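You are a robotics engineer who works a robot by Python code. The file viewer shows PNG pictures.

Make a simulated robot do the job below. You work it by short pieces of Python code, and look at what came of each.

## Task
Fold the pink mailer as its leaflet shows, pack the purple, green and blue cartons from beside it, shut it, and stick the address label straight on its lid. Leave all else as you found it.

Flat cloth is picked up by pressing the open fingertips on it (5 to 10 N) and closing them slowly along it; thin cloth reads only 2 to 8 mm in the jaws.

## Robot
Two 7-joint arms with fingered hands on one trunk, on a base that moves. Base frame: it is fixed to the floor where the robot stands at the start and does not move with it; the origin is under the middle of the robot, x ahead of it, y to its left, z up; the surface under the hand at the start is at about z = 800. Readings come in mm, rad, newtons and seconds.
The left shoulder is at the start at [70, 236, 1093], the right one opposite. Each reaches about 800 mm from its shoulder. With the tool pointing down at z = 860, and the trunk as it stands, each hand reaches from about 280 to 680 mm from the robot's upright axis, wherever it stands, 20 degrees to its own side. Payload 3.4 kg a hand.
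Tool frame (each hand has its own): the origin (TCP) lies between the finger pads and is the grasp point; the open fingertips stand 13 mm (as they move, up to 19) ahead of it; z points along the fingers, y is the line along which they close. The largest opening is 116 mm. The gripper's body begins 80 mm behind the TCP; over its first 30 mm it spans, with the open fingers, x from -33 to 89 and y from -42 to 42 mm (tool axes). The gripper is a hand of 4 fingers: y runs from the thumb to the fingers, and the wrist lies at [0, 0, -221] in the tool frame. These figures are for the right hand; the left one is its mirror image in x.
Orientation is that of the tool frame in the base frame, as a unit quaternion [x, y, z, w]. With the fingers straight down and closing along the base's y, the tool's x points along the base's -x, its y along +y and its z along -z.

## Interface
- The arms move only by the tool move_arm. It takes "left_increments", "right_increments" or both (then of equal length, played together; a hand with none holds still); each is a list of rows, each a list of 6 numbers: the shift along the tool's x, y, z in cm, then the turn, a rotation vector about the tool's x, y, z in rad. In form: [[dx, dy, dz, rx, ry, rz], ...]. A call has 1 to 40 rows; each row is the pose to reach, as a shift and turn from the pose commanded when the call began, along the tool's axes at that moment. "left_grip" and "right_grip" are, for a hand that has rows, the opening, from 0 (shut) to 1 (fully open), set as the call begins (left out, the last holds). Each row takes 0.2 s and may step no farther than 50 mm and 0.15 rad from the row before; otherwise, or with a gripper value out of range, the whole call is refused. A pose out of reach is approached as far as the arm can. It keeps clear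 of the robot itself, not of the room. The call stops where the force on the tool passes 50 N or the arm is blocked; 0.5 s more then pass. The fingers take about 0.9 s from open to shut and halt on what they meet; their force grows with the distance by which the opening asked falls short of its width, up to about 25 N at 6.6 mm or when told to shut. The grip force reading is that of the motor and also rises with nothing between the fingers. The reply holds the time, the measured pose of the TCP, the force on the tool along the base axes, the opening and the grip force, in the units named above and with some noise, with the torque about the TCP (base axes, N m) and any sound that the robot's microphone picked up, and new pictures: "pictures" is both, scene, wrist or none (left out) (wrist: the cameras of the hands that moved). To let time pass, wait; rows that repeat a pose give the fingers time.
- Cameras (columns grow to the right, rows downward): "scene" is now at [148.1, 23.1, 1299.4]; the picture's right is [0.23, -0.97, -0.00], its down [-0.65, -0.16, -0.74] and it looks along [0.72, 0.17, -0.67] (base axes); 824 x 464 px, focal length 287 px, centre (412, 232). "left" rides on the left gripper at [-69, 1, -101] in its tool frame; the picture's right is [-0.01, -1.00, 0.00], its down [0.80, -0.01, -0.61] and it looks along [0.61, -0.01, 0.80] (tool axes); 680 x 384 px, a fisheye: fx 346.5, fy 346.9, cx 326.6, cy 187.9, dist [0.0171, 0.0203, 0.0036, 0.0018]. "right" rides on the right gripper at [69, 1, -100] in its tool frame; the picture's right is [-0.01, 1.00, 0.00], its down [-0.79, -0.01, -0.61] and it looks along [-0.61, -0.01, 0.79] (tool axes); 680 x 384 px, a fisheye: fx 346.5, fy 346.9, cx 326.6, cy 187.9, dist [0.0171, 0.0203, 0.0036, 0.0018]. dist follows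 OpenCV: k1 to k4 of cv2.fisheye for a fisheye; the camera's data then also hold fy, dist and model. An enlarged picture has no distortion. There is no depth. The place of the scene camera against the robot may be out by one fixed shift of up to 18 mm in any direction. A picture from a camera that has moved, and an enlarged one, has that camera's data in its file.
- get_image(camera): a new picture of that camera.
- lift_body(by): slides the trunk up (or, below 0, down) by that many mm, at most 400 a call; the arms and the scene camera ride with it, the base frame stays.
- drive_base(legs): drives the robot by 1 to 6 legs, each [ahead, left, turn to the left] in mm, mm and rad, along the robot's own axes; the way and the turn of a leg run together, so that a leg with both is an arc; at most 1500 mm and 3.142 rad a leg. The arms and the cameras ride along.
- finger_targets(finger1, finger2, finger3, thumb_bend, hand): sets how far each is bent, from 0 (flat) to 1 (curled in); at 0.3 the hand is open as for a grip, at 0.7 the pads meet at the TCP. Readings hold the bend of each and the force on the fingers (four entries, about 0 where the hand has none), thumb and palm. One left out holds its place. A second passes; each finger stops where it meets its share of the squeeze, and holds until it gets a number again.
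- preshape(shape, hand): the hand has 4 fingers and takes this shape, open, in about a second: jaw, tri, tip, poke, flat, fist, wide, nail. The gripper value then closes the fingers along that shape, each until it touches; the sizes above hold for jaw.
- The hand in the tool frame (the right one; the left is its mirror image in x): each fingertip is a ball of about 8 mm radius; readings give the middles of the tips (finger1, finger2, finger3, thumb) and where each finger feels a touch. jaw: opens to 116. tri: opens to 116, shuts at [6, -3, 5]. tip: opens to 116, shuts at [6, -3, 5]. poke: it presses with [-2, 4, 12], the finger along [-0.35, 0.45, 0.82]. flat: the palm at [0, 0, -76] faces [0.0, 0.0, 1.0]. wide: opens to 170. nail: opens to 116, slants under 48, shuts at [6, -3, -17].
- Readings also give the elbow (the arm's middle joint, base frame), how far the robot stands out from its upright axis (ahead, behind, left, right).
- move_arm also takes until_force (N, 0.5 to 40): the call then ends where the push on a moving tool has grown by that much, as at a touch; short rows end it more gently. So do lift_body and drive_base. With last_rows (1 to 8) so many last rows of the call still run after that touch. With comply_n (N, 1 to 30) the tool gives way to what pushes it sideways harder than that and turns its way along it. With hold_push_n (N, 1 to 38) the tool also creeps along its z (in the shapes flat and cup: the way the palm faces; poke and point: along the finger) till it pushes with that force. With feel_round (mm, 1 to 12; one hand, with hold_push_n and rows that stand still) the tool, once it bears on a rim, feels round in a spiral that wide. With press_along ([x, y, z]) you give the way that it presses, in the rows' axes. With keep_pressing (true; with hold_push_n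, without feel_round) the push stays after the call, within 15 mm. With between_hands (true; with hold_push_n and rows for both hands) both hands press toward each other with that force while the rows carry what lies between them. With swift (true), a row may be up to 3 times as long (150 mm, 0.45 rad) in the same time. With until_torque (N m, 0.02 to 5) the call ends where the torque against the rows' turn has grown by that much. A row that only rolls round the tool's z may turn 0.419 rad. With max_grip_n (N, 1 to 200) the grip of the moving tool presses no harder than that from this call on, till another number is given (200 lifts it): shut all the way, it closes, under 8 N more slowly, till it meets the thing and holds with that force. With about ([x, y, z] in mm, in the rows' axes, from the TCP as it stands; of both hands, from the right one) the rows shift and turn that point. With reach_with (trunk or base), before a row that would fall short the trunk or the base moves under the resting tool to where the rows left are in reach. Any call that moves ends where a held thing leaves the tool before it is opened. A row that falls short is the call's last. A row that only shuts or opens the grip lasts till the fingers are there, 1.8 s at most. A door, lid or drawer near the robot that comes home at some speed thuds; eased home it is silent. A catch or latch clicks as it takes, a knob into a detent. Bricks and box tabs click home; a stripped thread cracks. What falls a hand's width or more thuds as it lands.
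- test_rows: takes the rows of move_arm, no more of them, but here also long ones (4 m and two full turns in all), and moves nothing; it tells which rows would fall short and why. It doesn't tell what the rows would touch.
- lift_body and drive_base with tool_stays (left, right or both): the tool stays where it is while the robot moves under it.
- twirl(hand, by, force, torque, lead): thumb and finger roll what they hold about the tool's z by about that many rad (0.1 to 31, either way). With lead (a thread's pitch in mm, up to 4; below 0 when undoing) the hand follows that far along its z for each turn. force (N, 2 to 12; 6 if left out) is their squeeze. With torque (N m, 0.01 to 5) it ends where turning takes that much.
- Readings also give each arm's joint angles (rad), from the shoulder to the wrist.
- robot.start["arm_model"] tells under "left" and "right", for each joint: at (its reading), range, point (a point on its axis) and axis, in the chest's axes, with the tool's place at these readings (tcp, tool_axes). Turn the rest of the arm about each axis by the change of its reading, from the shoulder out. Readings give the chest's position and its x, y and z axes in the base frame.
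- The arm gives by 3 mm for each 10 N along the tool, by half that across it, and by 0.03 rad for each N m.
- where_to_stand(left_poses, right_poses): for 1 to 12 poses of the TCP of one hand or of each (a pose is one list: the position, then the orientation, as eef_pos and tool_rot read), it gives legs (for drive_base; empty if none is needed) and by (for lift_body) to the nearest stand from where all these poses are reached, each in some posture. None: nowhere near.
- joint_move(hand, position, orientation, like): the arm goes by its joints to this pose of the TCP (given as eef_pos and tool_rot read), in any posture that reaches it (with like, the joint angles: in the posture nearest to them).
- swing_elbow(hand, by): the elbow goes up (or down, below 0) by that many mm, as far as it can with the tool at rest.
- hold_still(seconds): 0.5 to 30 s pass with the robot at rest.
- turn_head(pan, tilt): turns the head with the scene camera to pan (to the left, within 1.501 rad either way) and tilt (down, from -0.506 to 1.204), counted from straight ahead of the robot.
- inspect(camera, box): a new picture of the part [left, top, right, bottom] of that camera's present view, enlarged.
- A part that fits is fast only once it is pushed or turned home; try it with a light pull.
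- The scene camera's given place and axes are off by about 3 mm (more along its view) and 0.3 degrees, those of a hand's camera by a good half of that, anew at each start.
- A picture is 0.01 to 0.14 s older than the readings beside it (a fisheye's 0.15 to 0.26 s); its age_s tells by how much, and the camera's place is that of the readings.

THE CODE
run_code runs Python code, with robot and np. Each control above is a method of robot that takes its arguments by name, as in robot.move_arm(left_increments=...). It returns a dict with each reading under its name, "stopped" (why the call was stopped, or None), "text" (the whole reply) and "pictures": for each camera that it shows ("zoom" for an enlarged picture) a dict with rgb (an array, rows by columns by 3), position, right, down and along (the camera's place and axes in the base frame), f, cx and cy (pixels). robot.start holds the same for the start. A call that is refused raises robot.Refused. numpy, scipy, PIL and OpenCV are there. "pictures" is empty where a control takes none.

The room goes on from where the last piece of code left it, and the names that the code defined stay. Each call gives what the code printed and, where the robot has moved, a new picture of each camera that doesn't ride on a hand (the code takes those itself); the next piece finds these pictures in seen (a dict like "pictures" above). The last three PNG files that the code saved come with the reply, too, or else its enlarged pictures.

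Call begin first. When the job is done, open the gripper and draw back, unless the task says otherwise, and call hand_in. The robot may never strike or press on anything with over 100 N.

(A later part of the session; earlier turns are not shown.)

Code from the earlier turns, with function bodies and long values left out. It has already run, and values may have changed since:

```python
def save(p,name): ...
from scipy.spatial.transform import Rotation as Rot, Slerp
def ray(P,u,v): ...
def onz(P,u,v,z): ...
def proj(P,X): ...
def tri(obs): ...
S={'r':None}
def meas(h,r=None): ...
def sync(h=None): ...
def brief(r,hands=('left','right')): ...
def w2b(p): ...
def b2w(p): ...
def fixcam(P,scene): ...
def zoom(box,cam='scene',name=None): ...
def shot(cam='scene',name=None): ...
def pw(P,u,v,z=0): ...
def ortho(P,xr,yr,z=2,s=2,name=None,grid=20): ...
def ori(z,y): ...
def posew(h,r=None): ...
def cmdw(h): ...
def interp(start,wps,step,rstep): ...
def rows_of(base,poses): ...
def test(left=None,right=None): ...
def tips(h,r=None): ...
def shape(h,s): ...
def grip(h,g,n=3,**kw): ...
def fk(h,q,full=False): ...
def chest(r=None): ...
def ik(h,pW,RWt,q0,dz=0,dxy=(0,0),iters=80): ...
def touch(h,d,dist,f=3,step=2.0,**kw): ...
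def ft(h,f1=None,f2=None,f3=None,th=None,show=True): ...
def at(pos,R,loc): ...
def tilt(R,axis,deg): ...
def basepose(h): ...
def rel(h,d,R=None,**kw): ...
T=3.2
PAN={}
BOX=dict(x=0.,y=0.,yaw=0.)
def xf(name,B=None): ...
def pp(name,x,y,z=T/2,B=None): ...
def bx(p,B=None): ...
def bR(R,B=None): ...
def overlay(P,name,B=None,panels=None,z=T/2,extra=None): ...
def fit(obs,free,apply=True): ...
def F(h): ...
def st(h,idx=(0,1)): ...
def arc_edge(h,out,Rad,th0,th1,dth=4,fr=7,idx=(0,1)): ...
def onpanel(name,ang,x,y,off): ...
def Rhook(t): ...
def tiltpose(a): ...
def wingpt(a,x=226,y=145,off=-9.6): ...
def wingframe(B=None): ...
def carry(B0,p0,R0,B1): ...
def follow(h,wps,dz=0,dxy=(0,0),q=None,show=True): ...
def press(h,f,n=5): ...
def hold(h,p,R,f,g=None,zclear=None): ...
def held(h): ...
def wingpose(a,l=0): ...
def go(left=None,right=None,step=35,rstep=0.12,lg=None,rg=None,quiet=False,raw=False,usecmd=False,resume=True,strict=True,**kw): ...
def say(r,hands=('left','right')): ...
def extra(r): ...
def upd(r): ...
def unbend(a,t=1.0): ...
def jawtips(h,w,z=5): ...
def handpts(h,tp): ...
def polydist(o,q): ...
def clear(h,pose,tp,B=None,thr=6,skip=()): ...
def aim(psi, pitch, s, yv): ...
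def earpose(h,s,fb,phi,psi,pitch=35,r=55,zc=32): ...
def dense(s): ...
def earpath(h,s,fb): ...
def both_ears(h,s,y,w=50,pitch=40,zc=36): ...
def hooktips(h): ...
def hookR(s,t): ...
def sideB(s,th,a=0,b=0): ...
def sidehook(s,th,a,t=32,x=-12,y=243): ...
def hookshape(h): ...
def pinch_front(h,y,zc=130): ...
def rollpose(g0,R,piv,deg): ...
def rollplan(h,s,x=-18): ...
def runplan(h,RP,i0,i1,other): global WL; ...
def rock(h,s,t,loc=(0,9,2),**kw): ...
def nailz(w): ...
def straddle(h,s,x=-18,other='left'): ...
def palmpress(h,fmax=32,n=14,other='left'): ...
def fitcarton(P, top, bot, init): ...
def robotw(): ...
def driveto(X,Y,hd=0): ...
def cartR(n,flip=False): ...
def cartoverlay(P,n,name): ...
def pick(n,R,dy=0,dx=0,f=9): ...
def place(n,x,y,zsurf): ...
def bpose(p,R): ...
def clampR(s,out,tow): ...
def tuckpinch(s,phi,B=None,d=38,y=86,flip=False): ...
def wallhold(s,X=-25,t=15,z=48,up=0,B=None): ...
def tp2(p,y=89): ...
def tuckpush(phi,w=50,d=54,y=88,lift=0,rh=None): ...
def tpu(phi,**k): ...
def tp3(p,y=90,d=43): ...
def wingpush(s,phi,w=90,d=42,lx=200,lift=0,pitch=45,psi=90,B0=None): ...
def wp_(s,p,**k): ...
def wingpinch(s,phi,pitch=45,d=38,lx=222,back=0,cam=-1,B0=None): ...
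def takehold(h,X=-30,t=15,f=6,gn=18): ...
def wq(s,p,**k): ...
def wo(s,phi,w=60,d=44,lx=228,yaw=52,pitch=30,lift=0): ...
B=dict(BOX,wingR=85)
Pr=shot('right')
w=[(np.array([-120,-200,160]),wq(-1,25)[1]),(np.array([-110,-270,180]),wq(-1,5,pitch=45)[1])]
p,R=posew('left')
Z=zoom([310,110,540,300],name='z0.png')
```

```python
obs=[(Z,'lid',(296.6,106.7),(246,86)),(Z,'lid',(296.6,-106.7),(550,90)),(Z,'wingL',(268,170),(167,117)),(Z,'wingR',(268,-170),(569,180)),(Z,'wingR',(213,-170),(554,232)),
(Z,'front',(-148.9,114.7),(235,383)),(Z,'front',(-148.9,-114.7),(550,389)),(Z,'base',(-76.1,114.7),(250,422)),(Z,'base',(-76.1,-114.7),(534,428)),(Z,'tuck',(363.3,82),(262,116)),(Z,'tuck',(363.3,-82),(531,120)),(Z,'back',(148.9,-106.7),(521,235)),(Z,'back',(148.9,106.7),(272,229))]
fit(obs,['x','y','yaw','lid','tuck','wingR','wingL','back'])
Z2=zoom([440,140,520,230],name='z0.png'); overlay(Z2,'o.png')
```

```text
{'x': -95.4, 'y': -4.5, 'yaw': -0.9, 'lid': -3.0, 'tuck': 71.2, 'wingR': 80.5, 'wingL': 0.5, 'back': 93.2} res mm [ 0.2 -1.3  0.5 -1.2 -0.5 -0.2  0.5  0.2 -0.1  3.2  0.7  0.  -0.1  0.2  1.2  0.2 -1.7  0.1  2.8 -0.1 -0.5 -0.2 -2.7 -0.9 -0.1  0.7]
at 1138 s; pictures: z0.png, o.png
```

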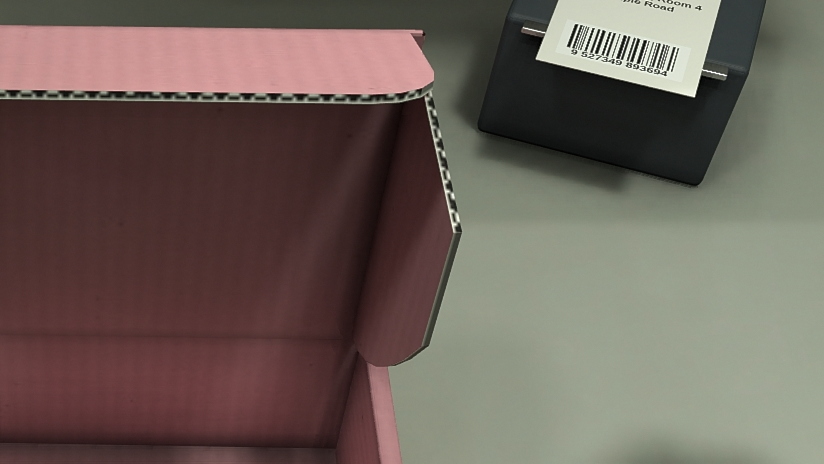

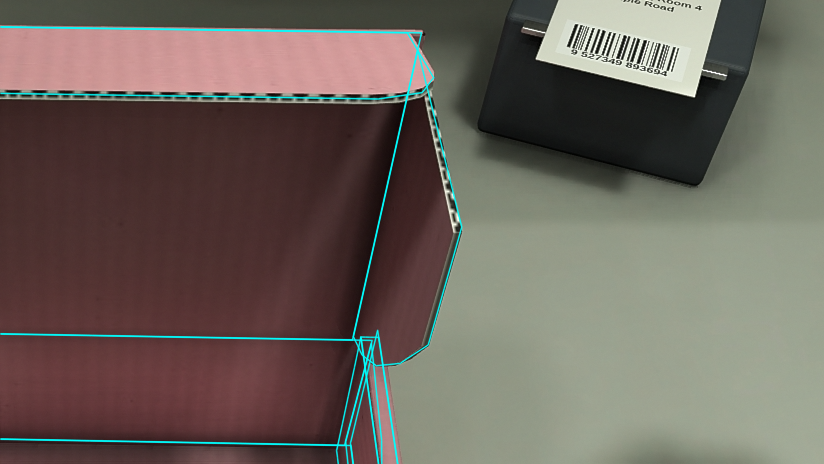

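```python
BOX.update(wingR=81)
for X,t in ((-38,15),(-38,22),(-42,18)):
    for up in (80,40,0): print(X,t,up,clear('right',wallhold(-1,X=X,t=t,up=up),jawtips('right',44),thr=10))
t=test(right=[wallhold(-1,X=-40,t=20,up=80),wallhold(-1,X=-40,t=20)])
t=test(left=[(wq(1,1,back=110)[0]+[-60,0,0],aim(90,45,1,'-x')),wq(1,1,back=75)]+[wq(1,p) for p in range(1,56,6)])
print(S['r']['left_joint angles'])
```

```text
-38 15 80 
-38 15 40 
-38 15 0 wingR/cam:7
-38 22 80 
-38 22 40 
-38 22 0 
-42 18 80 
-42 18 40 
-42 18 0 
every row is in reach
right fingertips at the last pose, as now bent (base frame): [[542.0, -29.0, 836.0], [506.0, -40.0, 837.0], [485.0, 28.0, 863.0], [520.0, 39.0, 862.0]]
every row is in reach
left fingertips at the last pose, as now bent (base frame): [[499.0, 231.0, 934.0], [514.0, 226.0, 968.0], [533.0, 283.0, 969.0], [518.0, 288.0, 934.0]]
[1.475, 1.183, -1.276, 1.85, -1.339, 1.618, -0.918]
at 1138 s; pictures: scene
```

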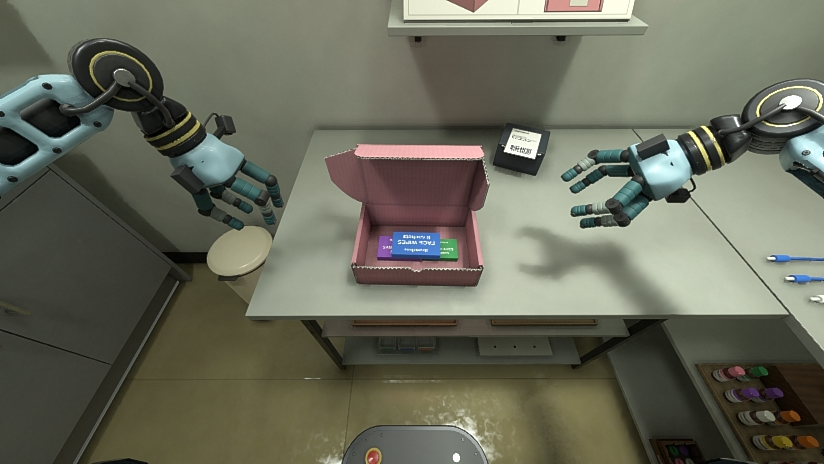

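```python
go(right=[(np.array([-135,-220,160]),hookR(-1,20))],rg=0.38,quiet=True)
takehold('right',X=-40,t=18,f=6,gn=16)
go(left=[(wq(1,1,back=110)[0]+[-60,0,0],aim(90,45,1,'-x')),wq(1,1,back=75)],lg=0.3,quiet=True)
go(left=[wq(1,1,back=35)],step=20)
Pl=shot('left'); overlay(Pl,'l.png'); Z=zoom([310,110,540,300]); overlay(Z,'o.png')
t=test(left=[wq(1,p) for p in range(1,62,6)]); print(S['r']['left_joint angles'],b2w(np.array(S['r']['left_elbow'])))
```

```text
every row is in reach
right fingertips at the last pose, as now bent (base frame): [[540.0, -22.0, 839.0], [504.0, -34.0, 840.0], [487.0, 21.0, 859.0], [522.0, 32.0, 858.0]]
 | 
t=1147.6 stop=
 right p=[-138.3 -121.3   53.2] z=[ 0.01  0.31 -0.95] y=[-0.01 -0.95 -0.31] F=[0.2 0.2 0.5] w=9.8 ff=[13.8, 13.3, 13.1, 0.0, 14.2, 0.0] [[18.9, 4.6, 5.6], [-18.3, 5.3, 4.6], [-19.1, -5.4, 1.6], [18.7, -5.6, 2.0]]
right pressing [-1.  -1.9  6. ] [-138.8 -120.9   52.2] [15.3, 14.8, 13.4, 0.0]
t=1154.4 stop=
 left p=[-22.2 176.9 168.5] z=[ 0.   -0.91 -0.42] y=[-1. -0. -0.] F=[-1.1  0.1  0.4] w=34.6 ff=[0.1, 0.0, 0.0, 0.0, 0.0, 0.0] 
every row is in reach
left fingertips at the last pose, as now bent (base frame): [[502.0, 231.0, 934.0], [516.0, 227.0, 968.0], [528.0, 276.0, 968.0], [512.0, 279.0, 934.0]]
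[1.274, 0.885, -1.286, 1.178, -0.635, 1.319, 0.086] [-326.   429.1  274.8]
at 1154 s; pictures: scene, l.png, o.png
```

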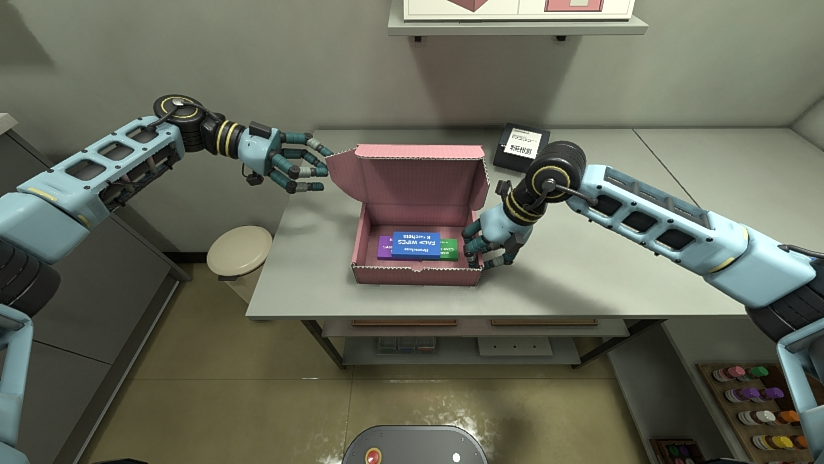

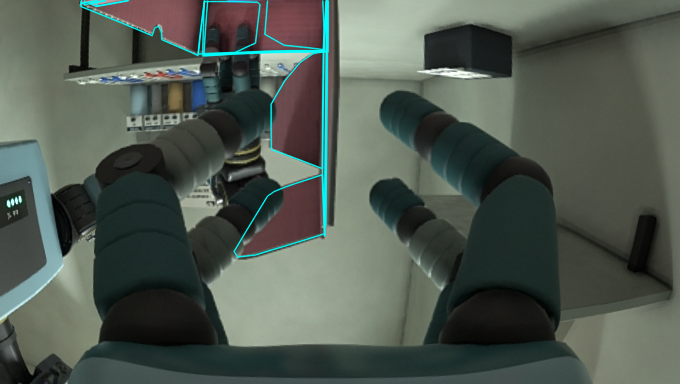

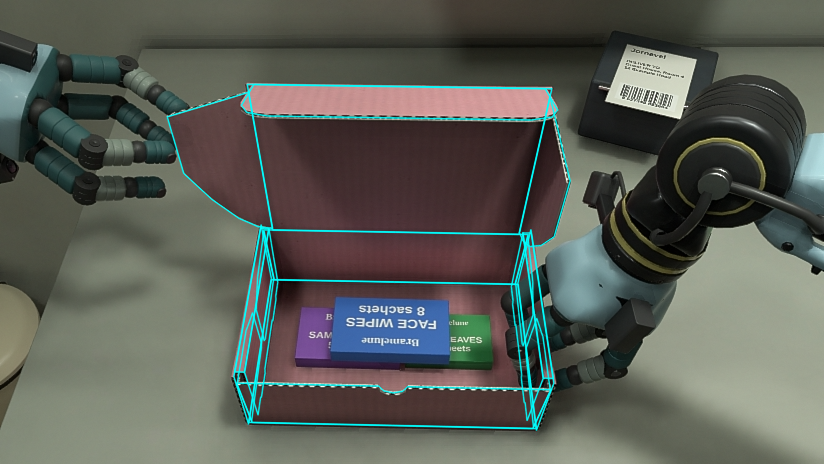

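```python
go(left=[wq(1,0)],step=15,quiet=True)
r=grip('left',0,n=6,max_grip_n=200); say(r,['left'])
for a,b in ((1,30),(30,56)):
    r=go(left=[wq(1,p) for p in np.linspace(a,b,6)[1:]],rstep=0.11,usecmd=True,quiet=True)
    print(b,'FL',F('left'),'FR',F('right'),'tq',r['left_torque'],'err',(posew('left')[0]-wq(1,b)[0]).round(1),b2w(np.array(r['left_elbow'])),r['left_joint angles'])
B=dict(BOX,wingL=56)
Z=zoom([310,110,540,300]); overlay(Z,'o.png',B)
t=test(left=[wq(1,p) for p in range(62,125,6)])
t=test(left=[wo(1,p,lx=218) for p in range(52,135,8)])
print([clear('left',wo(1,p,lx=218),jawtips('left',60),dict(BOX,wingL=p),thr=8,skip=('wingL',)) for p in (30,60,90,134)])
```

```text
t=1158.3 stop=
 left p=[-21.3 145.3 152.4] z=[-0.02 -0.91 -0.42] y=[-1.    0.02  0.  ] F=[-0.2 -1.   0.2] w=1.2 ff=[24.4, 18.8, 19.7, 0.0, 23.1, 0.0] [[-17.6, 3.4, 3.9], [18.9, 5.3, 2.9], [18.7, 2.7, 3.2], [-19.4, 0.6, 3.0]]
30 FL [0.1 3.3 0.5] FR [-0.5 -3.4  5.4] tq [0.04, -0.05, -0.06] err [0.6 1.  0.4] [-398.7  481.8  288.2] [1.222, 1.215, -1.407, 1.894, -0.908, 0.487, 0.63]
56 FL [0.9 2.9 1.6] FR [-1.  -2.4  4.9] tq [-0.06, -0.11, -0.03] err [-0.6  0.8  0.6] [-408.   486.9  286.4] [1.234, 1.253, -1.489, 2.276, -2.658, 0.504, 2.536]
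left hand would fall short: row 3, 4, 5, 6, 7, 8, 9, 10, 11 (row 3: joint 5 at its end (1 is at the shoulder); short by 4.0 mm and 0.087 rad; another posture of the arm reaches the last pose; with reach_with the robot looks for a place from which the rows are in reach)
left fingertips at the last pose, as now bent (base frame): [[527.0, 202.0, 934.0], [538.0, 212.0, 969.0], [530.0, 220.0, 969.0], [518.0, 210.0, 934.0]]
every row is in reach
left fingertips at the last pose, as now bent (base frame): [[489.0, 177.0, 911.0], [505.0, 169.0, 945.0], [510.0, 180.0, 944.0], [493.0, 189.0, 911.0]]
['', '', '', '']
at 1162 s; pictures: scene, o.png
```

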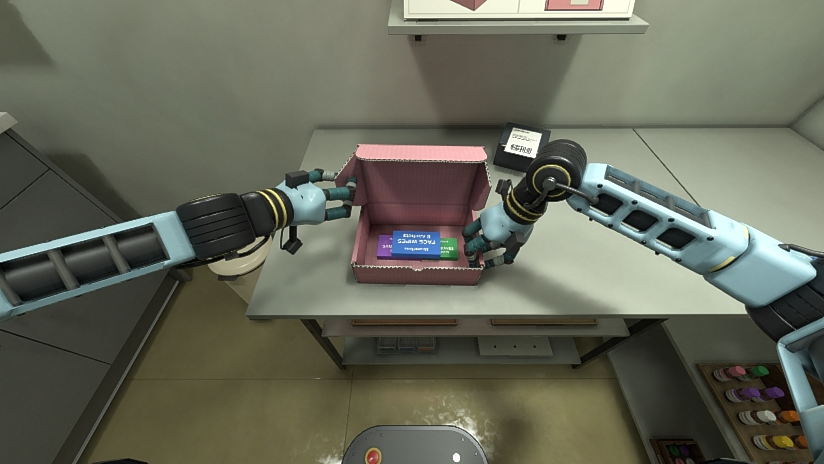

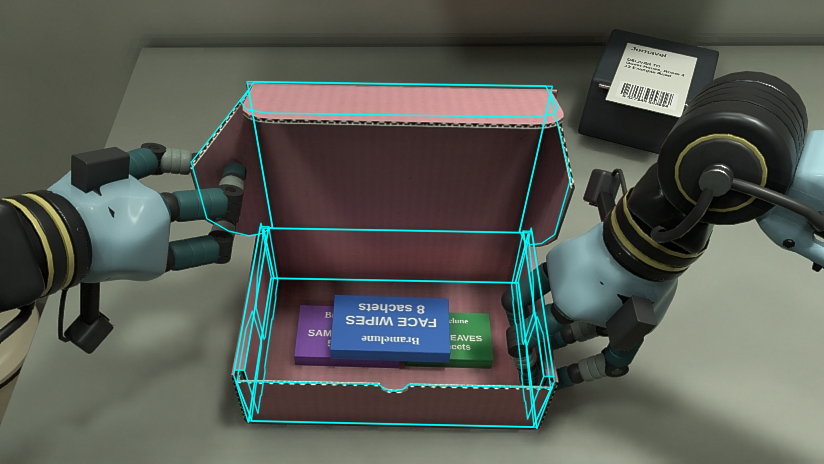

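```python
sync('left')
go(left=[wq(1,48)],rstep=0.1,quiet=True)
grip('left',60/116,n=5)
go(left=[wo(1,22,lx=218)],step=10,quiet=True)
r=go(left=[wo(1,p,lx=218) for p in range(29,86,7)],step=8,usecmd=True); print('FR',F('right'))
r=go(left=[wo(1,p,lx=218,d=42) for p in list(range(92,131,7))+[134]],step=8,usecmd=True); print('FR',F('right'))
Z=zoom([310,110,540,300]); overlay(Z,'o2.png',dict(BOX,wingL=125))
r=go(left=[wo(1,p,lx=218) for p in range(120,59,-12)],step=12,usecmd=True)
B=dict(BOX,wingL=82)
Z=zoom([310,110,540,300]); overlay(Z,'o.png',B); Pl=shot('left'); overlay(Pl,'l.png',B)
```

```text
t=1168.6 stop=
 left p=[-98.4  96.  128.2] z=[ 0.68 -0.54 -0.5 ] y=[-0.62 -0.78 -0.  ] F=[1.9 1.9 1.5] w=59.9 ff=[0.0, 0.0, 2.8, 0.0, 0.0, 0.1] [None, None, [20.1, -32.3, 6.9], None]
FR [-0.6 -2.8  5.6]
t=1170.5 stop=
 left p=[-93.6  60.6 127.6] z=[ 0.68 -0.54 -0.5 ] y=[-0.62 -0.78 -0.01] F=[-1.   2.4  1.6] w=60.0 ff=[0.1, 0.0, 3.0, 0.0, 0.1, 0.0] [None, None, [23.1, -42.5, 12.6], None]
FR [-0.5 -3.3  5.9]
t=1172.4 stop=
 left p=[-89.9 111.1 129.3] z=[ 0.68 -0.54 -0.5 ] y=[-0.62 -0.78 -0.01] F=[-0.1 -0.8 -0.2] w=59.6 ff=[0.1, 0.0, 0.0, 0.0, 0.0, 0.0]
at 1172 s; pictures: scene, o2.png, o.png, l.png
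```

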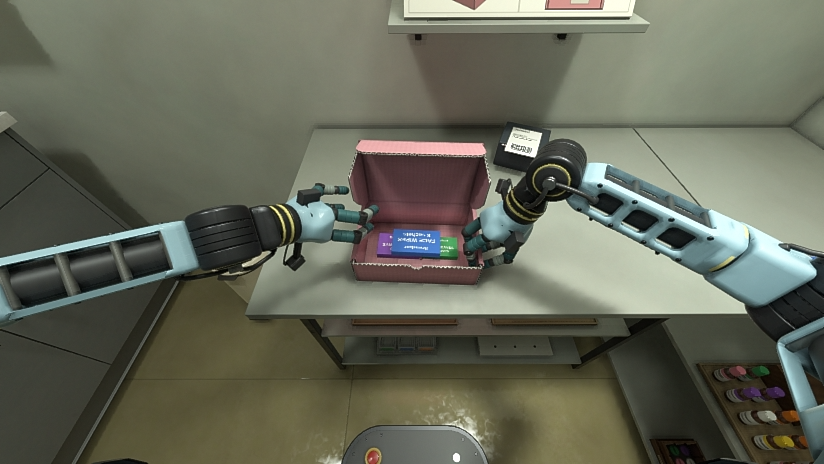

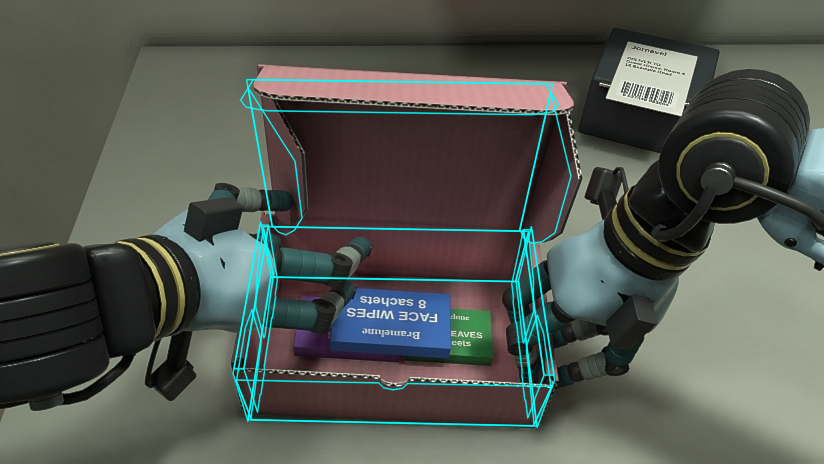

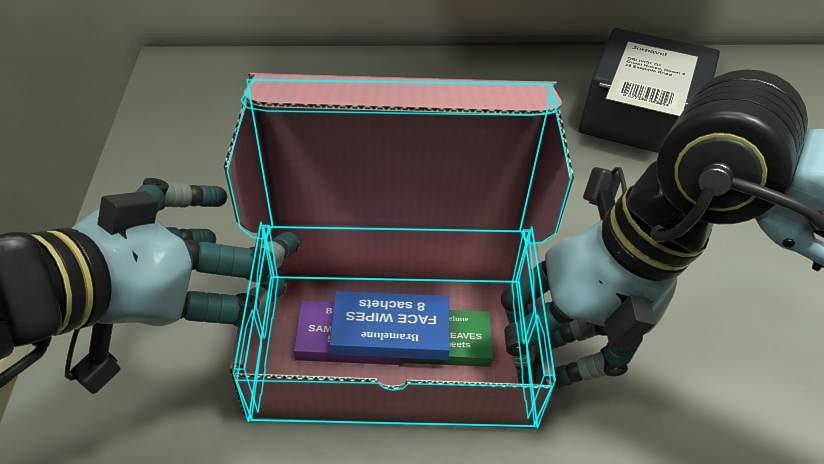

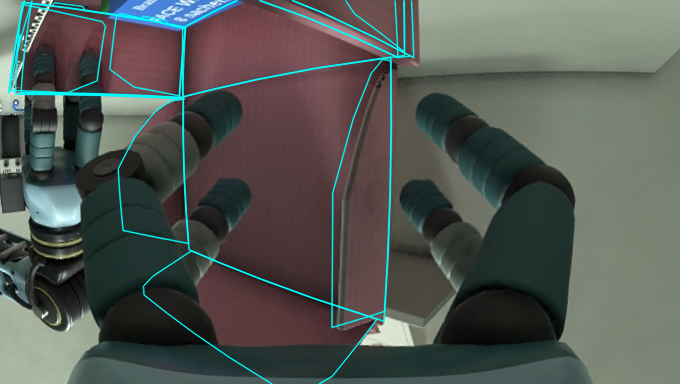

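```python
r=go(left=[wo(1,p,lx=218,d=42) for p in list(range(72,131,10))+[134]],step=10,usecmd=True,quiet=True)
upd(robot.hold_still(seconds=3))
r=go(left=[wo(1,p,lx=218) for p in range(120,59,-12)],step=12,usecmd=True,quiet=True)
p,R=posew('left'); w=[(p+[-22,15,15],R),(np.array([-115,195,160]),wq(1,25)[1]),(np.array([-110,270,180]),wq(1,5,pitch=45)[1])]
t=test(left=w); go(left=w,quiet=True)
grip('right',0.38,n=4); sync('right')
p,R=posew('right'); go(right=[(p-R.apply([0,0,80]),R),(np.array([-140,-260,190]),R)],quiet=True)
Z=zoom([320,120,520,300],name='z0.png'); overlay(Z,'o.png',dict(BOX,wingL=82))
```

```text
every row is in reach
left fingertips at the last pose, as now bent (base frame): [[381.0, 374.0, 963.0], [390.0, 349.0, 990.0], [461.0, 378.0, 991.0], [451.0, 402.0, 963.0]]
at 1186 s; pictures: scene, z0.png, o.png
```

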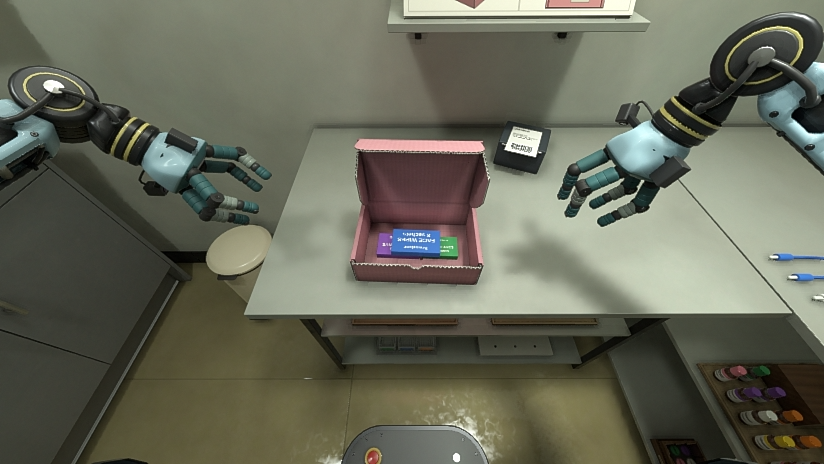

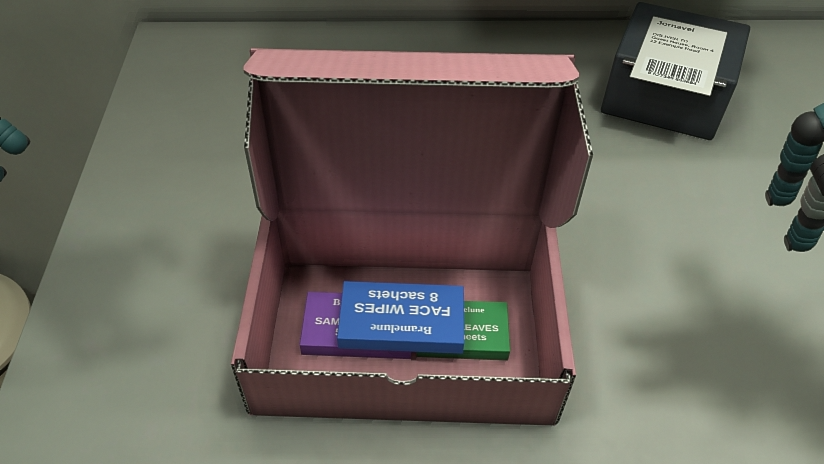

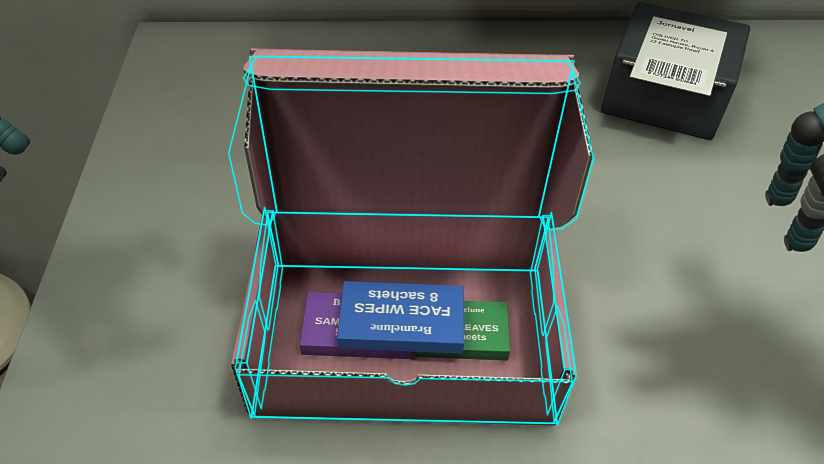

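```python
BOX['wingL']=90
obs=[(Z,'lid',(296.6,106.7),(252,51)),(Z,'lid',(296.6,-106.7),(573,57)),(Z,'wingL',(268,170),(247,146)),(Z,'wingL',(213,170),(259,206)),(Z,'wingR',(268,-170),(591,152)),(Z,'wingR',(213,-170),(575,213)),
(Z,'front',(-148.9,114.7),(236,369)),(Z,'front',(-148.9,-114.7),(571,381)),(Z,'base',(-76.1,114.7),(252,412)),(Z,'base',(-76.1,-114.7),(554,421)),(Z,'tuck',(363.3,82),(268,78)),(Z,'tuck',(363.3,-82),(553,84)),(Z,'back',(148.9,-106.7),(540,215)),(Z,'back',(148.9,106.7),(279,210))]
fit(obs,['x','y','yaw','lid','tuck','wingR','wingL','back','front'])
overlay(Z,'o.png')
def closeB(beta,phi,back=None):
    bk=BOX['back'] if back is None else back
    return dict(BOX,back=bk,lid=180-bk-beta,tuck=phi)
def strad(beta,phi,w,a=None,dT=38,Y=0,back=None,lift=0,R0=None):
    # front tips on the tuck at dT, rear tips on the lid; the opening w fixes where the rear ones touch
    B=closeB(beta,phi,back); f=pp('tuck',296.6+dT,Y,T/2-9.6-lift,B); Rm,t=xf('lid',B); q=Rm.T@(f-t)
    L=w+16; dz=q[2]-(T/2-9.6-lift); dx=np.sqrt(L*L-dz*dz); rr=Rm@np.array([q[0]-dx,Y,T/2-9.6-lift])+t
    yv=(f-rr)/L; z=np.cross(Rm[:,1],yv); z=z if z[2]<0 else -z
    R=ori(z,yv)
    return at((f+rr)/2,R,[0,0,5]),B,296.6-(q[0]-dx)
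for beta,phi,w in ((90,72,50),(70,85,50),(50,85,50),(30,97,50),(20,97,50),(30,97,42)):
    ps,B,dl=strad(beta,phi,w); print(beta,phi,w,ps[0].round(),'wrist',(ps[0]+ps[1].apply([0,0,-221])).round(),'rear at',round(dl),clear('right',ps,jawtips('right',w),B,thr=5),'tip',pp('tuck',363.3,0,0,B).round(),pp('front',-148.9,0,T,B).round())
```

```text
{'x': -93.0, 'y': -4.4, 'yaw': -1.5, 'lid': -4.4, 'tuck': 70.4, 'wingR': 81.7, 'wingL': 92.4, 'back': 93.3, 'front': 84.4} res mm [-0.2 -0.8  0.4 -0.3  0.1 -0.4 -0.1  0.7  0.3  0.5 -0.2  1.   0.9  0.8 -0.2 -0.6  1.6  0.2 -1.9  0.4  2.1 -0.1 -0.9 -0.1 -0.9  0.5 -1.  -0.8]
90 72 50 [-29.  -6. 221.] wrist [139. -10. 364.] rear at 29 lid/tip2:-0 lid/tip3:-0 tuck/tip0:-0 tuck/tip1:0 tip [-84.  -5. 244.] [-175.   -2.   74.]
70 85 50 [-79.  -5. 203.] wrist [ 15.  -7. 403.] rear at 34 lid/tip3:-0 lid/tip2:-0 tuck/tip0:-0 tuck/tip1:-0 tip [-136.   -3.  197.] [-175.   -2.   74.]
50 85 50 [-119.   -4.  176.] wrist [-100.   -4.  396.] rear at 34 lid/tip2:-0 lid/tip3:-0 tuck/tip1:-0 tuck/tip0:0 tip [-172.   -2.  150.] [-175.   -2.   74.]
30 97 50 [-143.   -3.  131.] wrist [-208.   -1.  343.] rear at 40 lid/tip2:-0 lid/tip3:0 tuck/tip0:0 tuck/tip1:0 tip [-177.   -2.   87.] [-175.   -2.   74.]
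20 97 50 [-151.   -3.  109.] wrist [-252.   -0.  306.] rear at 40 lid/tip3:-0 lid/tip2:-0 tuck/tip0:-0 tuck/tip1:-0 tip [-176.   -2.   60.] [-175.   -2.   74.]
30 97 42 [-149.   -3.  134.] wrist [-248.   -0.  332.] rear at 27 lid/tip3:-0 lid/tip2:-0 tuck/tip0:0 tuck/tip1:0 tip [-177.   -2.   87.] [-175.   -2.   74.]
at 1186 s; pictures: o.png
```

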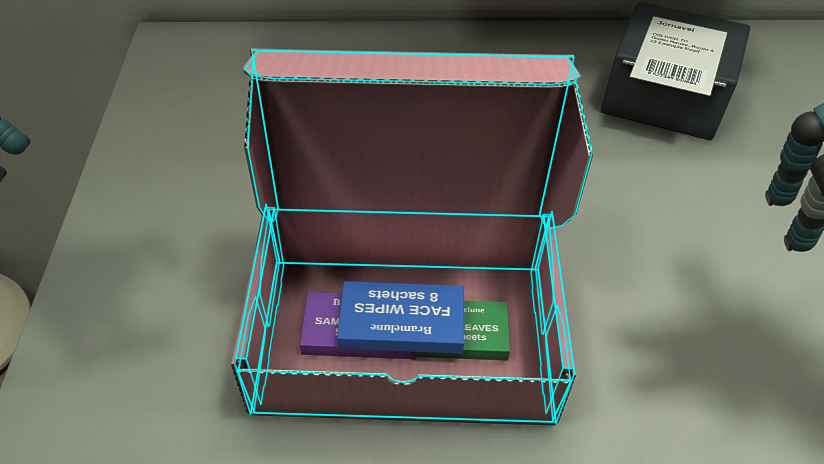

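```python
driveto(-512,-4,0); sync('left'); sync('right')
def strad2(beta,phi,w,dT=38,Y=-10,pitch=42,cam=1,back=None,lift=0,out=0):
    B=closeB(beta,phi,back); f=pp('tuck',296.6+dT,Y,T/2-9.6,B); Rm,t=xf('lid',B); q=Rm.T@(f-t)
    L=w+16; dz=q[2]-(T/2-9.6); dx=np.sqrt(L*L-dz*dz); rr=Rm@np.array([q[0]-dx,Y,T/2-9.6])+t
    yv=(f-rr)/L; zb=np.cross(Rm[:,1],yv); zb=zb if zb[2]<0 else -zb; a=np.radians(pitch)
    R=ori(np.cos(a)*Rm[:,1]+np.sin(a)*zb,-cam*yv)
    return at((f+rr)/2-zb*lift-Rm[:,1]*out,R,[-19*cam,0,5]),B,296.6-(q[0]-dx)
seq=[(91,71),(90,80),(88,92),(80,92),(70,92),(60,92),(50,92),(40,96),(33,103),(26,103),(20,103)]
for cam in (1,-1):
    for beta,phi in seq[::2]:
        ps,B,dl=strad2(beta,phi,50,cam=cam); print(cam,beta,phi,ps[0].round(),'wrist',(ps[0]+ps[1].apply([0,0,-221])).round(),'rear at',round(dl),clear('right',ps,jawtips('right',50),B,thr=5))
    t=test(right=[strad2(91,71,50,cam=cam,lift=50,out=140)[0],strad2(91,71,50,cam=cam,lift=35)[0]]+[strad2(b,p,50,cam=cam)[0] for b,p in seq])
def backstop(gap=2,w=70,out=22,away=14,Y=-5,up=0):
    R=bR(ori([-np.tan(np.radians(away)),-np.tan(np.radians(out)),-1],[0,1,0]))
    tp=R.apply(jawtips('left',w)); q=bR(Rot.identity()).inv().apply(tp)
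    o=np.array([77.7+8+gap-q[:,0].min(),Y-q[:,1].mean(),14-q[:,2].min()+up])
    return bx(o),R
for up in (0,60):
    ps=backstop(up=up); print(ps[0].round(),(ps[0]+ps[1].apply([0,0,-221])).round(),clear('left',ps,jawtips('left',70),thr=10),(ps[0]+ps[1].apply(jawtips('left',70))).round())
t=test(left=[(np.array([-40,260,130]),backstop()[1]),(backstop(gap=25,up=30)[0]+[0,200,0],backstop()[1]),backstop(gap=25,up=30),backstop()])
```

```text
robot (array([-514.5,    1. ]), np.float64(0.5443099053742826)) None
1 91 71 [-17.  -7. 229.] wrist [  94. -175.  322.] rear at 29 lid/tip1:-0 lid/dist1:5 tuck/tip2:0 tuck/dist2:5
1 88 92 [-29.  -7. 220.] wrist [  65. -174.  331.] rear at 37 lid/tip1:0 lid/dist1:4 tuck/tip2:-0 tuck/dist2:4
1 70 92 [-73.  -6. 211.] wrist [ -19. -172.  346.] rear at 37 lid/tip1:-0 lid/dist1:4 tuck/tip2:-0 tuck/dist2:4
1 50 92 [-117.   -5.  185.] wrist [-112. -169.  332.] rear at 37 lid/tip1:-0 lid/dist1:4 tuck/tip2:0 tuck/dist2:4
1 33 103 [-139.   -4.  148.] wrist [-181. -167.  291.] rear at 44 lid/tip1:-0 lid/dist1:4 tuck/tip2:0 tuck/dist2:4
1 20 103 [-153.   -4.  119.] wrist [-226. -166.  250.] rear at 44 front/tip2:5 lid/tip1:-0 lid/dist1:4 tuck/tip2:-0 tuck/dist2:4
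right hand would fall short: row 12 (row 12: joint 3 at its end (1 is at the shoulder); short by 15.0 mm and 0.105 rad; another posture of the arm reaches the last pose; with reach_with the robot looks for a place from which the rows are in reach)
right fingertips at the last pose, as now bent (base frame): [[480.0, 126.0, 941.0], [500.0, 105.0, 916.0], [449.0, 90.0, 889.0], [429.0, 110.0, 913.0]]
-1 91 71 [-17.  -7. 229.] wrist [  94. -175.  322.] rear at 29 lid/tip3:-0 lid/dist3:5 tuck/tip0:0 tuck/dist0:5
-1 88 92 [-29.  -7. 220.] wrist [  65. -174.  331.] rear at 37 lid/tip3:0 lid/cam:2 lid/dist3:4 tuck/tip0:-0 tuck/dist0:4
-1 70 92 [-73.  -6. 211.] wrist [ -19. -172.  346.] rear at 37 lid/tip3:-0 lid/cam:2 lid/dist3:4 tuck/tip0:-0 tuck/dist0:4
-1 50 92 [-117.   -5.  185.] wrist [-112. -169.  332.] rear at 37 lid/tip3:-0 lid/cam:2 lid/dist3:4 tuck/tip0:0 tuck/dist0:4
-1 33 103 [-139.   -4.  148.] wrist [-181. -167.  291.] rear at 44 lid/tip3:-0 lid/cam:1 lid/dist3:4 tuck/tip0:0 tuck/cam:3 tuck/dist0:4 wingR/cam:2
-1 20 103 [-153.   -4.  119.] wrist [-226. -166.  250.] rear at 44 front/tip0:5 lid/tip3:-0 lid/cam:1 lid/dist3:4 tuck/tip0:-0 tuck/cam:3 tuck/dist0:4 wingR/cam:2
right hand would fall short: row 1, 12 (row 1: joint 6 at its end (1 is at the shoulder); short by 31.0 mm and 0.419 rad; another posture of the arm reaches the last pose; with reach_with the robot looks for a place from which the rows are in reach)
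right fingertips at the last pose, as now bent (base frame): [[449.0, 90.0, 888.0], [429.0, 111.0, 913.0], [480.0, 125.0, 942.0], [499.0, 105.0, 917.0]]
[ 18. -10.  38.] [ 70.  69. 238.] back/tip1:3 back/dist1:5 lid/cam2:1 table/tip0:6 [[ 32.  27.  14.]
 [ -4.  28.  23.]
 [  1. -52.  54.]
 [ 38. -53.  44.]]
[ 18. -10.  98.] [ 70.  69. 298.] back/tip1:9 lid/cam2:-0 lid/tip1:6 lid/dist1:7 tuck/cam2:8 [[ 32.  27.  74.]
 [ -4.  28.  83.]
 [  1. -52. 114.]
 [ 38. -53. 104.]]
every row is in reach
left fingertips at the last pose, as now bent (base frame): [[630.0, 188.0, 815.0], [595.0, 178.0, 825.0], [622.0, 112.0, 852.0], [657.0, 122.0, 842.0]]
at 1188 s; pictures: scene
```

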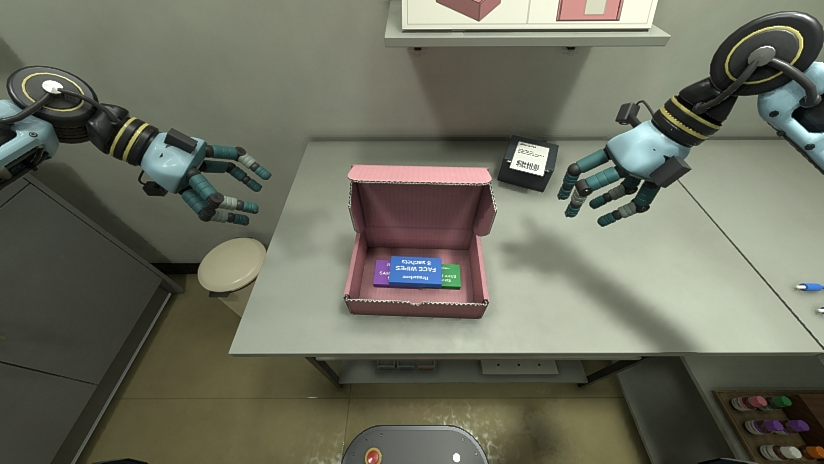

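```python
def backstop(gap=2,w=70,out=22,away=19,Y=-5,up=0):
    R0=Rot.from_euler('x',-out,degrees=True)*Rot.from_euler('y',away,degrees=True)*ori([0,0,-1],[0,1,0])
    q=R0.apply(jawtips('left',w)); o=np.array([77.7+8+gap-q[:,0].min(),Y-q[:,1].mean(),15-q[:,2].min()+up])
    return bx(o),bR(R0)
ps=backstop(); print(ps[0].round(),(ps[0]+ps[1].apply([0,0,-221])).round(),clear('left',ps,jawtips('left',70),thr=10),(ps[0]+ps[1].apply(jawtips('left',70))).round())
wl=[(np.array([-40,260,130]),backstop()[1]),(backstop(gap=25,up=30)[0]+[0,200,0],backstop()[1]),backstop(gap=25,up=30),backstop(gap=10),backstop()]
t=test(left=wl)
for w,pitch,Y in ((50,42,-10),(50,50,-10),(58,42,-10),(58,50,-10),(50,35,-30),(58,55,0)):
    ww=[strad2(91,71,w,pitch=pitch,Y=Y,lift=50,out=140)[0],strad2(91,71,w,pitch=pitch,Y=Y,lift=35)[0]]+[strad2(b,p,w,pitch=pitch,Y=Y)[0] for b,p in seq]
    t=robot.test_rows(right_increments=rows_of(basepose('right'),ww)); print(w,pitch,Y,(ww[2][0]+ww[2][1].apply([0,0,-221])).round(),t['text'][:130].split('\n')[0])
Z=zoom([310,150,530,330]); overlay(Z,'o.png')
```

```text
[ 14. -10.  41.] [ 88.  66. 235.] back/tip1:3 back/tip2:5 back/dist1:6 lid/cam2:8 table/tip0:7 [[ 31.  25.  15.]
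 [ -4.  30.  26.]
 [ -6. -49.  59.]
 [ 29. -55.  47.]]
every row is in reach
left fingertips at the last pose, as now bent (base frame): [[630.0, 185.0, 816.0], [594.0, 180.0, 829.0], [614.0, 112.0, 857.0], [650.0, 117.0, 845.0]]
50 42 -10 [  94. -175.  322.] right hand would fall short: row 12 (row 12: joint 3 at its end (1 is at the shoulder); short by 15.0 mm and 0.105 rad; another po
50 50 -10 [ 110. -150.  335.] right hand would fall short: row 1, 2, 13 (row 1: joint 6 at its end (1 is at the shoulder); short by 14.0 mm and 0.122 rad; the l
58 42 -10 [ 102. -175.  306.] right hand would fall short: row 1 (row 1: joint 6 at its end (1 is at the shoulder); short by 10.0 mm and 0.087 rad; another post
58 50 -10 [ 120. -151.  317.] right hand would fall short: row 1, 2 (row 1: joint 6 at its end (1 is at the shoulder); short by 22.0 mm and 0.192 rad; another p
50 35 -30 [  77. -213.  310.] every row is in reach
58 55 0 [ 129. -124.  323.] right hand would fall short: row 1, 2 (row 1: joint 6 at its end (1 is at the shoulder); short by 29.0 mm and 0.244 rad; another p
at 1188 s; pictures: scene, o.png
```

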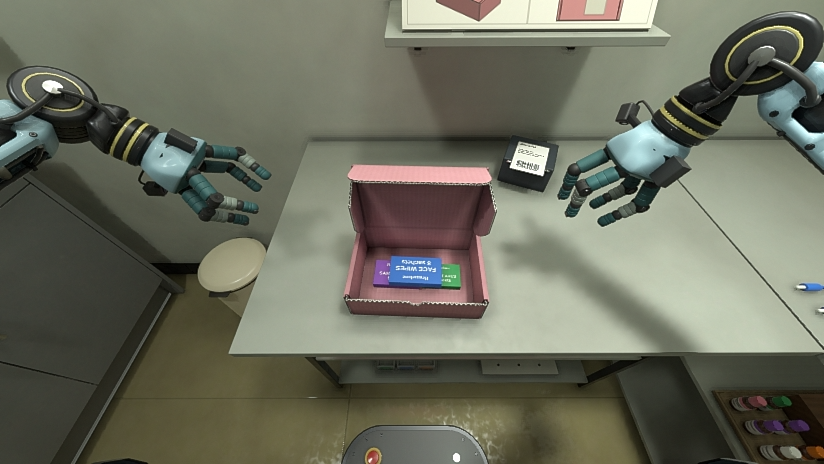

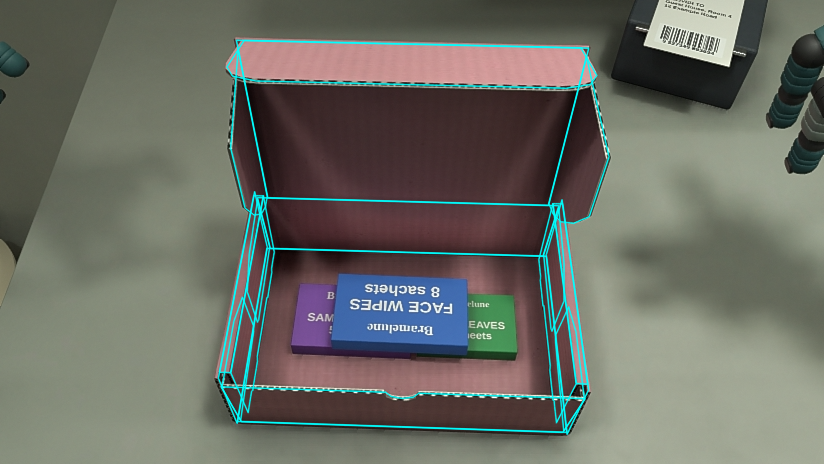

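```python
def bs(**k): return backstop(**dict(dict(Y=-18),**k))
wl=[(np.array([-40,260,130]),bs()[1]),(bs(gap=25,up=30)[0]+[0,200,0],bs()[1]),bs(gap=25,up=30),bs(gap=10)]
go(left=wl,lg=70/116)
r=go(left=[bs(gap=2)],step=4); print(tips('left'))
def sd(b,p,**k): return strad2(b,p,**dict(dict(w=50,pitch=35,Y=-25),**k))[0]
print([clear('right',sd(b,p),jawtips('right',50),closeB(b,p),thr=4) for b,p in seq[::3]])
w=[sd(91,71,lift=28,out=140),sd(91,71,lift=22)]
t=test(right=w+[sd(b,p) for b,p in seq])
go(right=w,rg=50/116,step=30)
Z=zoom([310,130,560,330]); overlay(Z,'o.png'); Pr=shot('right'); overlay(Pr,'r.png'); Pl=shot('left'); overlay(Pl,'l.png')
```

```text
t=1193.1 stop=
 left p=[ 37.4 -17.7  70.4] z=[-0.34 -0.35 -0.88] y=[ 0.03  0.93 -0.38] F=[-0.1 -1.6  0.5] w=68.7 ff=[0.0, 0.0, 0.0, 0.1, 0.1, 0.0] 
  >> left hand out of reach, approached as far as the arm can: row 24 (row 24: the arm is stretched; short by 9.0 mm and 0.0 rad)
Traceback (most recent call last):
  File "code159", line 3, in <module>
    go(left=wl,lg=70/116)
    ~~^^^^^^^^^^^^^^^^^^^
  File "code53", line 33, in go
    if strict: raise RuntimeError('out of reach')
               ^^^^^^^^^^^^^^^^^^^^^^^^^^^^^^^^^^
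RuntimeError: out of reach
at 1193 s; pictures: scene
```

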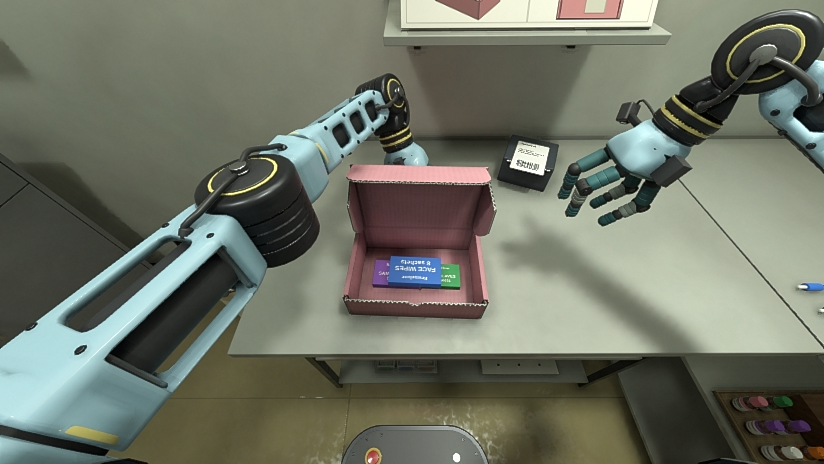

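```python
def forearm(h,B=None):
    e=b2w(np.array(S['r'][h+'_elbow'])); p,R=posew(h); w=p+R.apply([0,0,-221]); L=np.linspace(e,w,30); out={}
    for n in ('lid','tuck','wingL','wingR'):
        Rm,t=xf(n,B); q=(L-t)@Rm; out[n]=round(float(np.hypot(polydist(PAN[n][3],q[:,:2]),q[:,2]-T/2).min()))
    return e.round(),w.round(),out
print(forearm('left'),S['r']['left_joint angles'])
t=test(left=[bs(gap=12,up=15,out=26),bs(gap=2,out=26)])
ps=bs(gap=2,out=26); print(ps[0].round(),(ps[0]+ps[1].apply([0,0,-221])).round(),clear('left',ps,jawtips('left',70),thr=10),(ps[0]+ps[1].apply(jawtips('left',70))).round())
```

```text
(array([-179.,  159.,  291.]), array([112.,  59., 264.]), {'lid': 54, 'tuck': 45, 'wingL': 60, 'wingR': 213}) [1.464, -0.182, -1.477, 0.243, -1.232, 1.67, -1.241]
every row is in reach
left fingertips at the last pose, as now bent (base frame): [[630.0, 177.0, 815.0], [595.0, 173.0, 827.0], [616.0, 100.0, 864.0], [652.0, 103.0, 853.0]]
[ 14. -23.  44.] [ 88.  67. 231.] back/tip1:3 back/tip2:6 back/dist1:6 lid/cam2:8 lid/dist2:9 lid/tip2:9 table/tip0:7 [[ 31.  10.  15.]
 [ -5.  17.  26.]
 [ -7. -61.  64.]
 [ 29. -67.  53.]]
at 1193 s; pictures: scene
```

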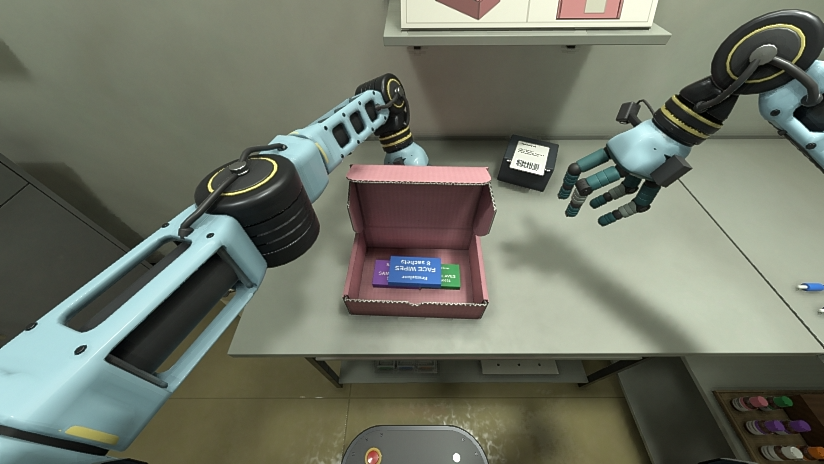

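```python
def bs(**k): return backstop(**dict(dict(Y=-20,out=46,w=44,away=17),**k))
ps=bs(); print(ps[0].round(),(ps[0]+ps[1].apply([0,0,-221])).round(),clear('left',ps,jawtips('left',44),thr=10),(ps[0]+ps[1].apply(jawtips('left',44))).round())
t=test(left=[bs(gap=22,up=30),bs(gap=10),bs()])
go(left=[bs(gap=22,up=32)],lg=44/116,step=20,rstep=0.08); print(forearm('left'))
go(left=[bs(gap=10,up=3)],step=15); print(forearm('left'))
Pl=shot('left'); overlay(Pl,'l.png')
```

```text
[ 14. -24.  44.] [ 82. 127. 191.] back/tip1:3 back/dist1:5 back/tip2:6 lid/cam2:5 lid/dist2:8 lid/tip2:8 table/tip0:7 [[ 31. -11.  15.]
 [ -5.  -2.  23.]
 [ -6. -44.  66.]
 [ 30. -52.  58.]]
every row is in reach
left fingertips at the last pose, as now bent (base frame): [[634.0, 166.0, 806.0], [597.0, 164.0, 814.0], [614.0, 107.0, 875.0], [651.0, 109.0, 868.0]]
t=1195.6 stop=
 left p=[ 32.6 -21.6  74.9] z=[-0.31 -0.68 -0.67] y=[ 0.01  0.7  -0.72] F=[0.5 0.7 0. ] w=43.8 ff=[0.0, 0.0, 0.1, 0.0, 0.0, 0.1] 
(array([-175.,  261.,  251.]), array([101., 128., 222.]), {'lid': 76, 'tuck': 81, 'wingL': 77, 'wingR': 271})
t=1196.6 stop=
 left p=[ 20.6 -20.1  48.1] z=[-0.31 -0.68 -0.66] y=[ 0.02  0.69 -0.72] F=[-0.9 -0.3  0.3] w=43.1 ff=[0.1, 0.0, 0.1, 0.0, 0.0, 0.0] 
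(array([-182.,  268.,  236.]), array([ 89., 130., 195.]), {'lid': 74, 'tuck': 80, 'wingL': 74, 'wingR': 267})
at 1197 s; pictures: scene, l.png
```

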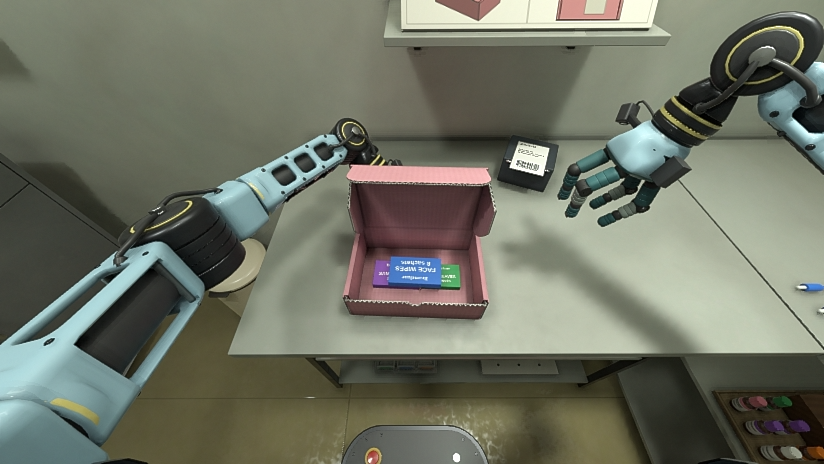

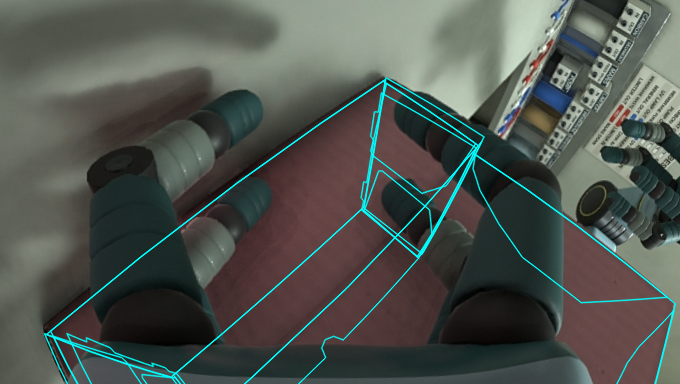

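```python
r=go(left=[bs(gap=2,up=1)],step=4); print(tips('left'))
def sd(b,p,**k): return strad2(b,p,**dict(dict(w=50,pitch=35,Y=-22),**k))[0]
print([clear('right',sd(b,p),jawtips('right',50),closeB(b,p),thr=4) for b,p in seq[::3]])
w=[sd(91,71,lift=28,out=140),sd(91,71,lift=22)]
print([clear('right',sd(91,71,lift=24,out=o),jawtips('right',50),thr=8) for o in (140,100,60,0)])
t=test(right=w+[sd(b,p) for b,p in seq])
go(right=w,rg=50/116,step=30)
t=test(right=[sd(b,p) for b,p in seq]); print(S['r']['right_joint angles'],forearm('right'))
Z=zoom([310,110,560,330]); overlay(Z,'o.png'); Pr=shot('right'); overlay(Pr,'r.png')
```

```text
t=1197.5 stop=
 left p=[ 12.2 -22.4  44.5] z=[-0.31 -0.68 -0.67] y=[ 0.02  0.7  -0.72] F=[ 0.4 -0.7  0.8] w=43.1 ff=[0.0, 0.1, 0.1, 0.1, 0.0, 0.1] 
[[ 29.2  -9.1  15.4]
 [ -7.5  -0.4  23.5]
 [ -8.  -42.1  66.7]
 [ 28.  -50.7  59.1]]
['lid/tip1:0 tuck/tip2:0', 'lid/tip1:-0 tuck/tip2:-0', 'lid/tip1:-0 tuck/tip2:0', 'lid/tip1:-0 lid/cam2:3 tuck/tip2:-0 tuck/dist2:4']
['', '', '', '']
every row is in reach
right fingertips at the last pose, as now bent (base frame): [[483.0, 111.0, 944.0], [503.0, 94.0, 917.0], [452.0, 78.0, 889.0], [432.0, 94.0, 916.0]]
t=1201.4 stop=
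 right p=[  0.5 -21.5 242.9] z=[-0.43  0.83 -0.36] y=[ 0.63 -0.02 -0.78] F=[-0.5 -0.9  0.3] w=49.9 ff=[0.0, 0.0, 0.0, 0.1, 0.0, 0.0] 
every row is in reach
right fingertips at the last pose, as now bent (base frame): [[485.0, 112.0, 946.0], [506.0, 95.0, 918.0], [449.0, 78.0, 888.0], [430.0, 94.0, 915.0]]
[1.234, 0.356, -0.846, 1.014, -0.962, 1.698, -1.883] (array([-184., -312.,  250.]), array([  95., -205.,  323.]), {'lid': 150, 'tuck': 154, 'wingL': 341, 'wingR': 154})
at 1201 s; pictures: scene, o.png, r.png
```

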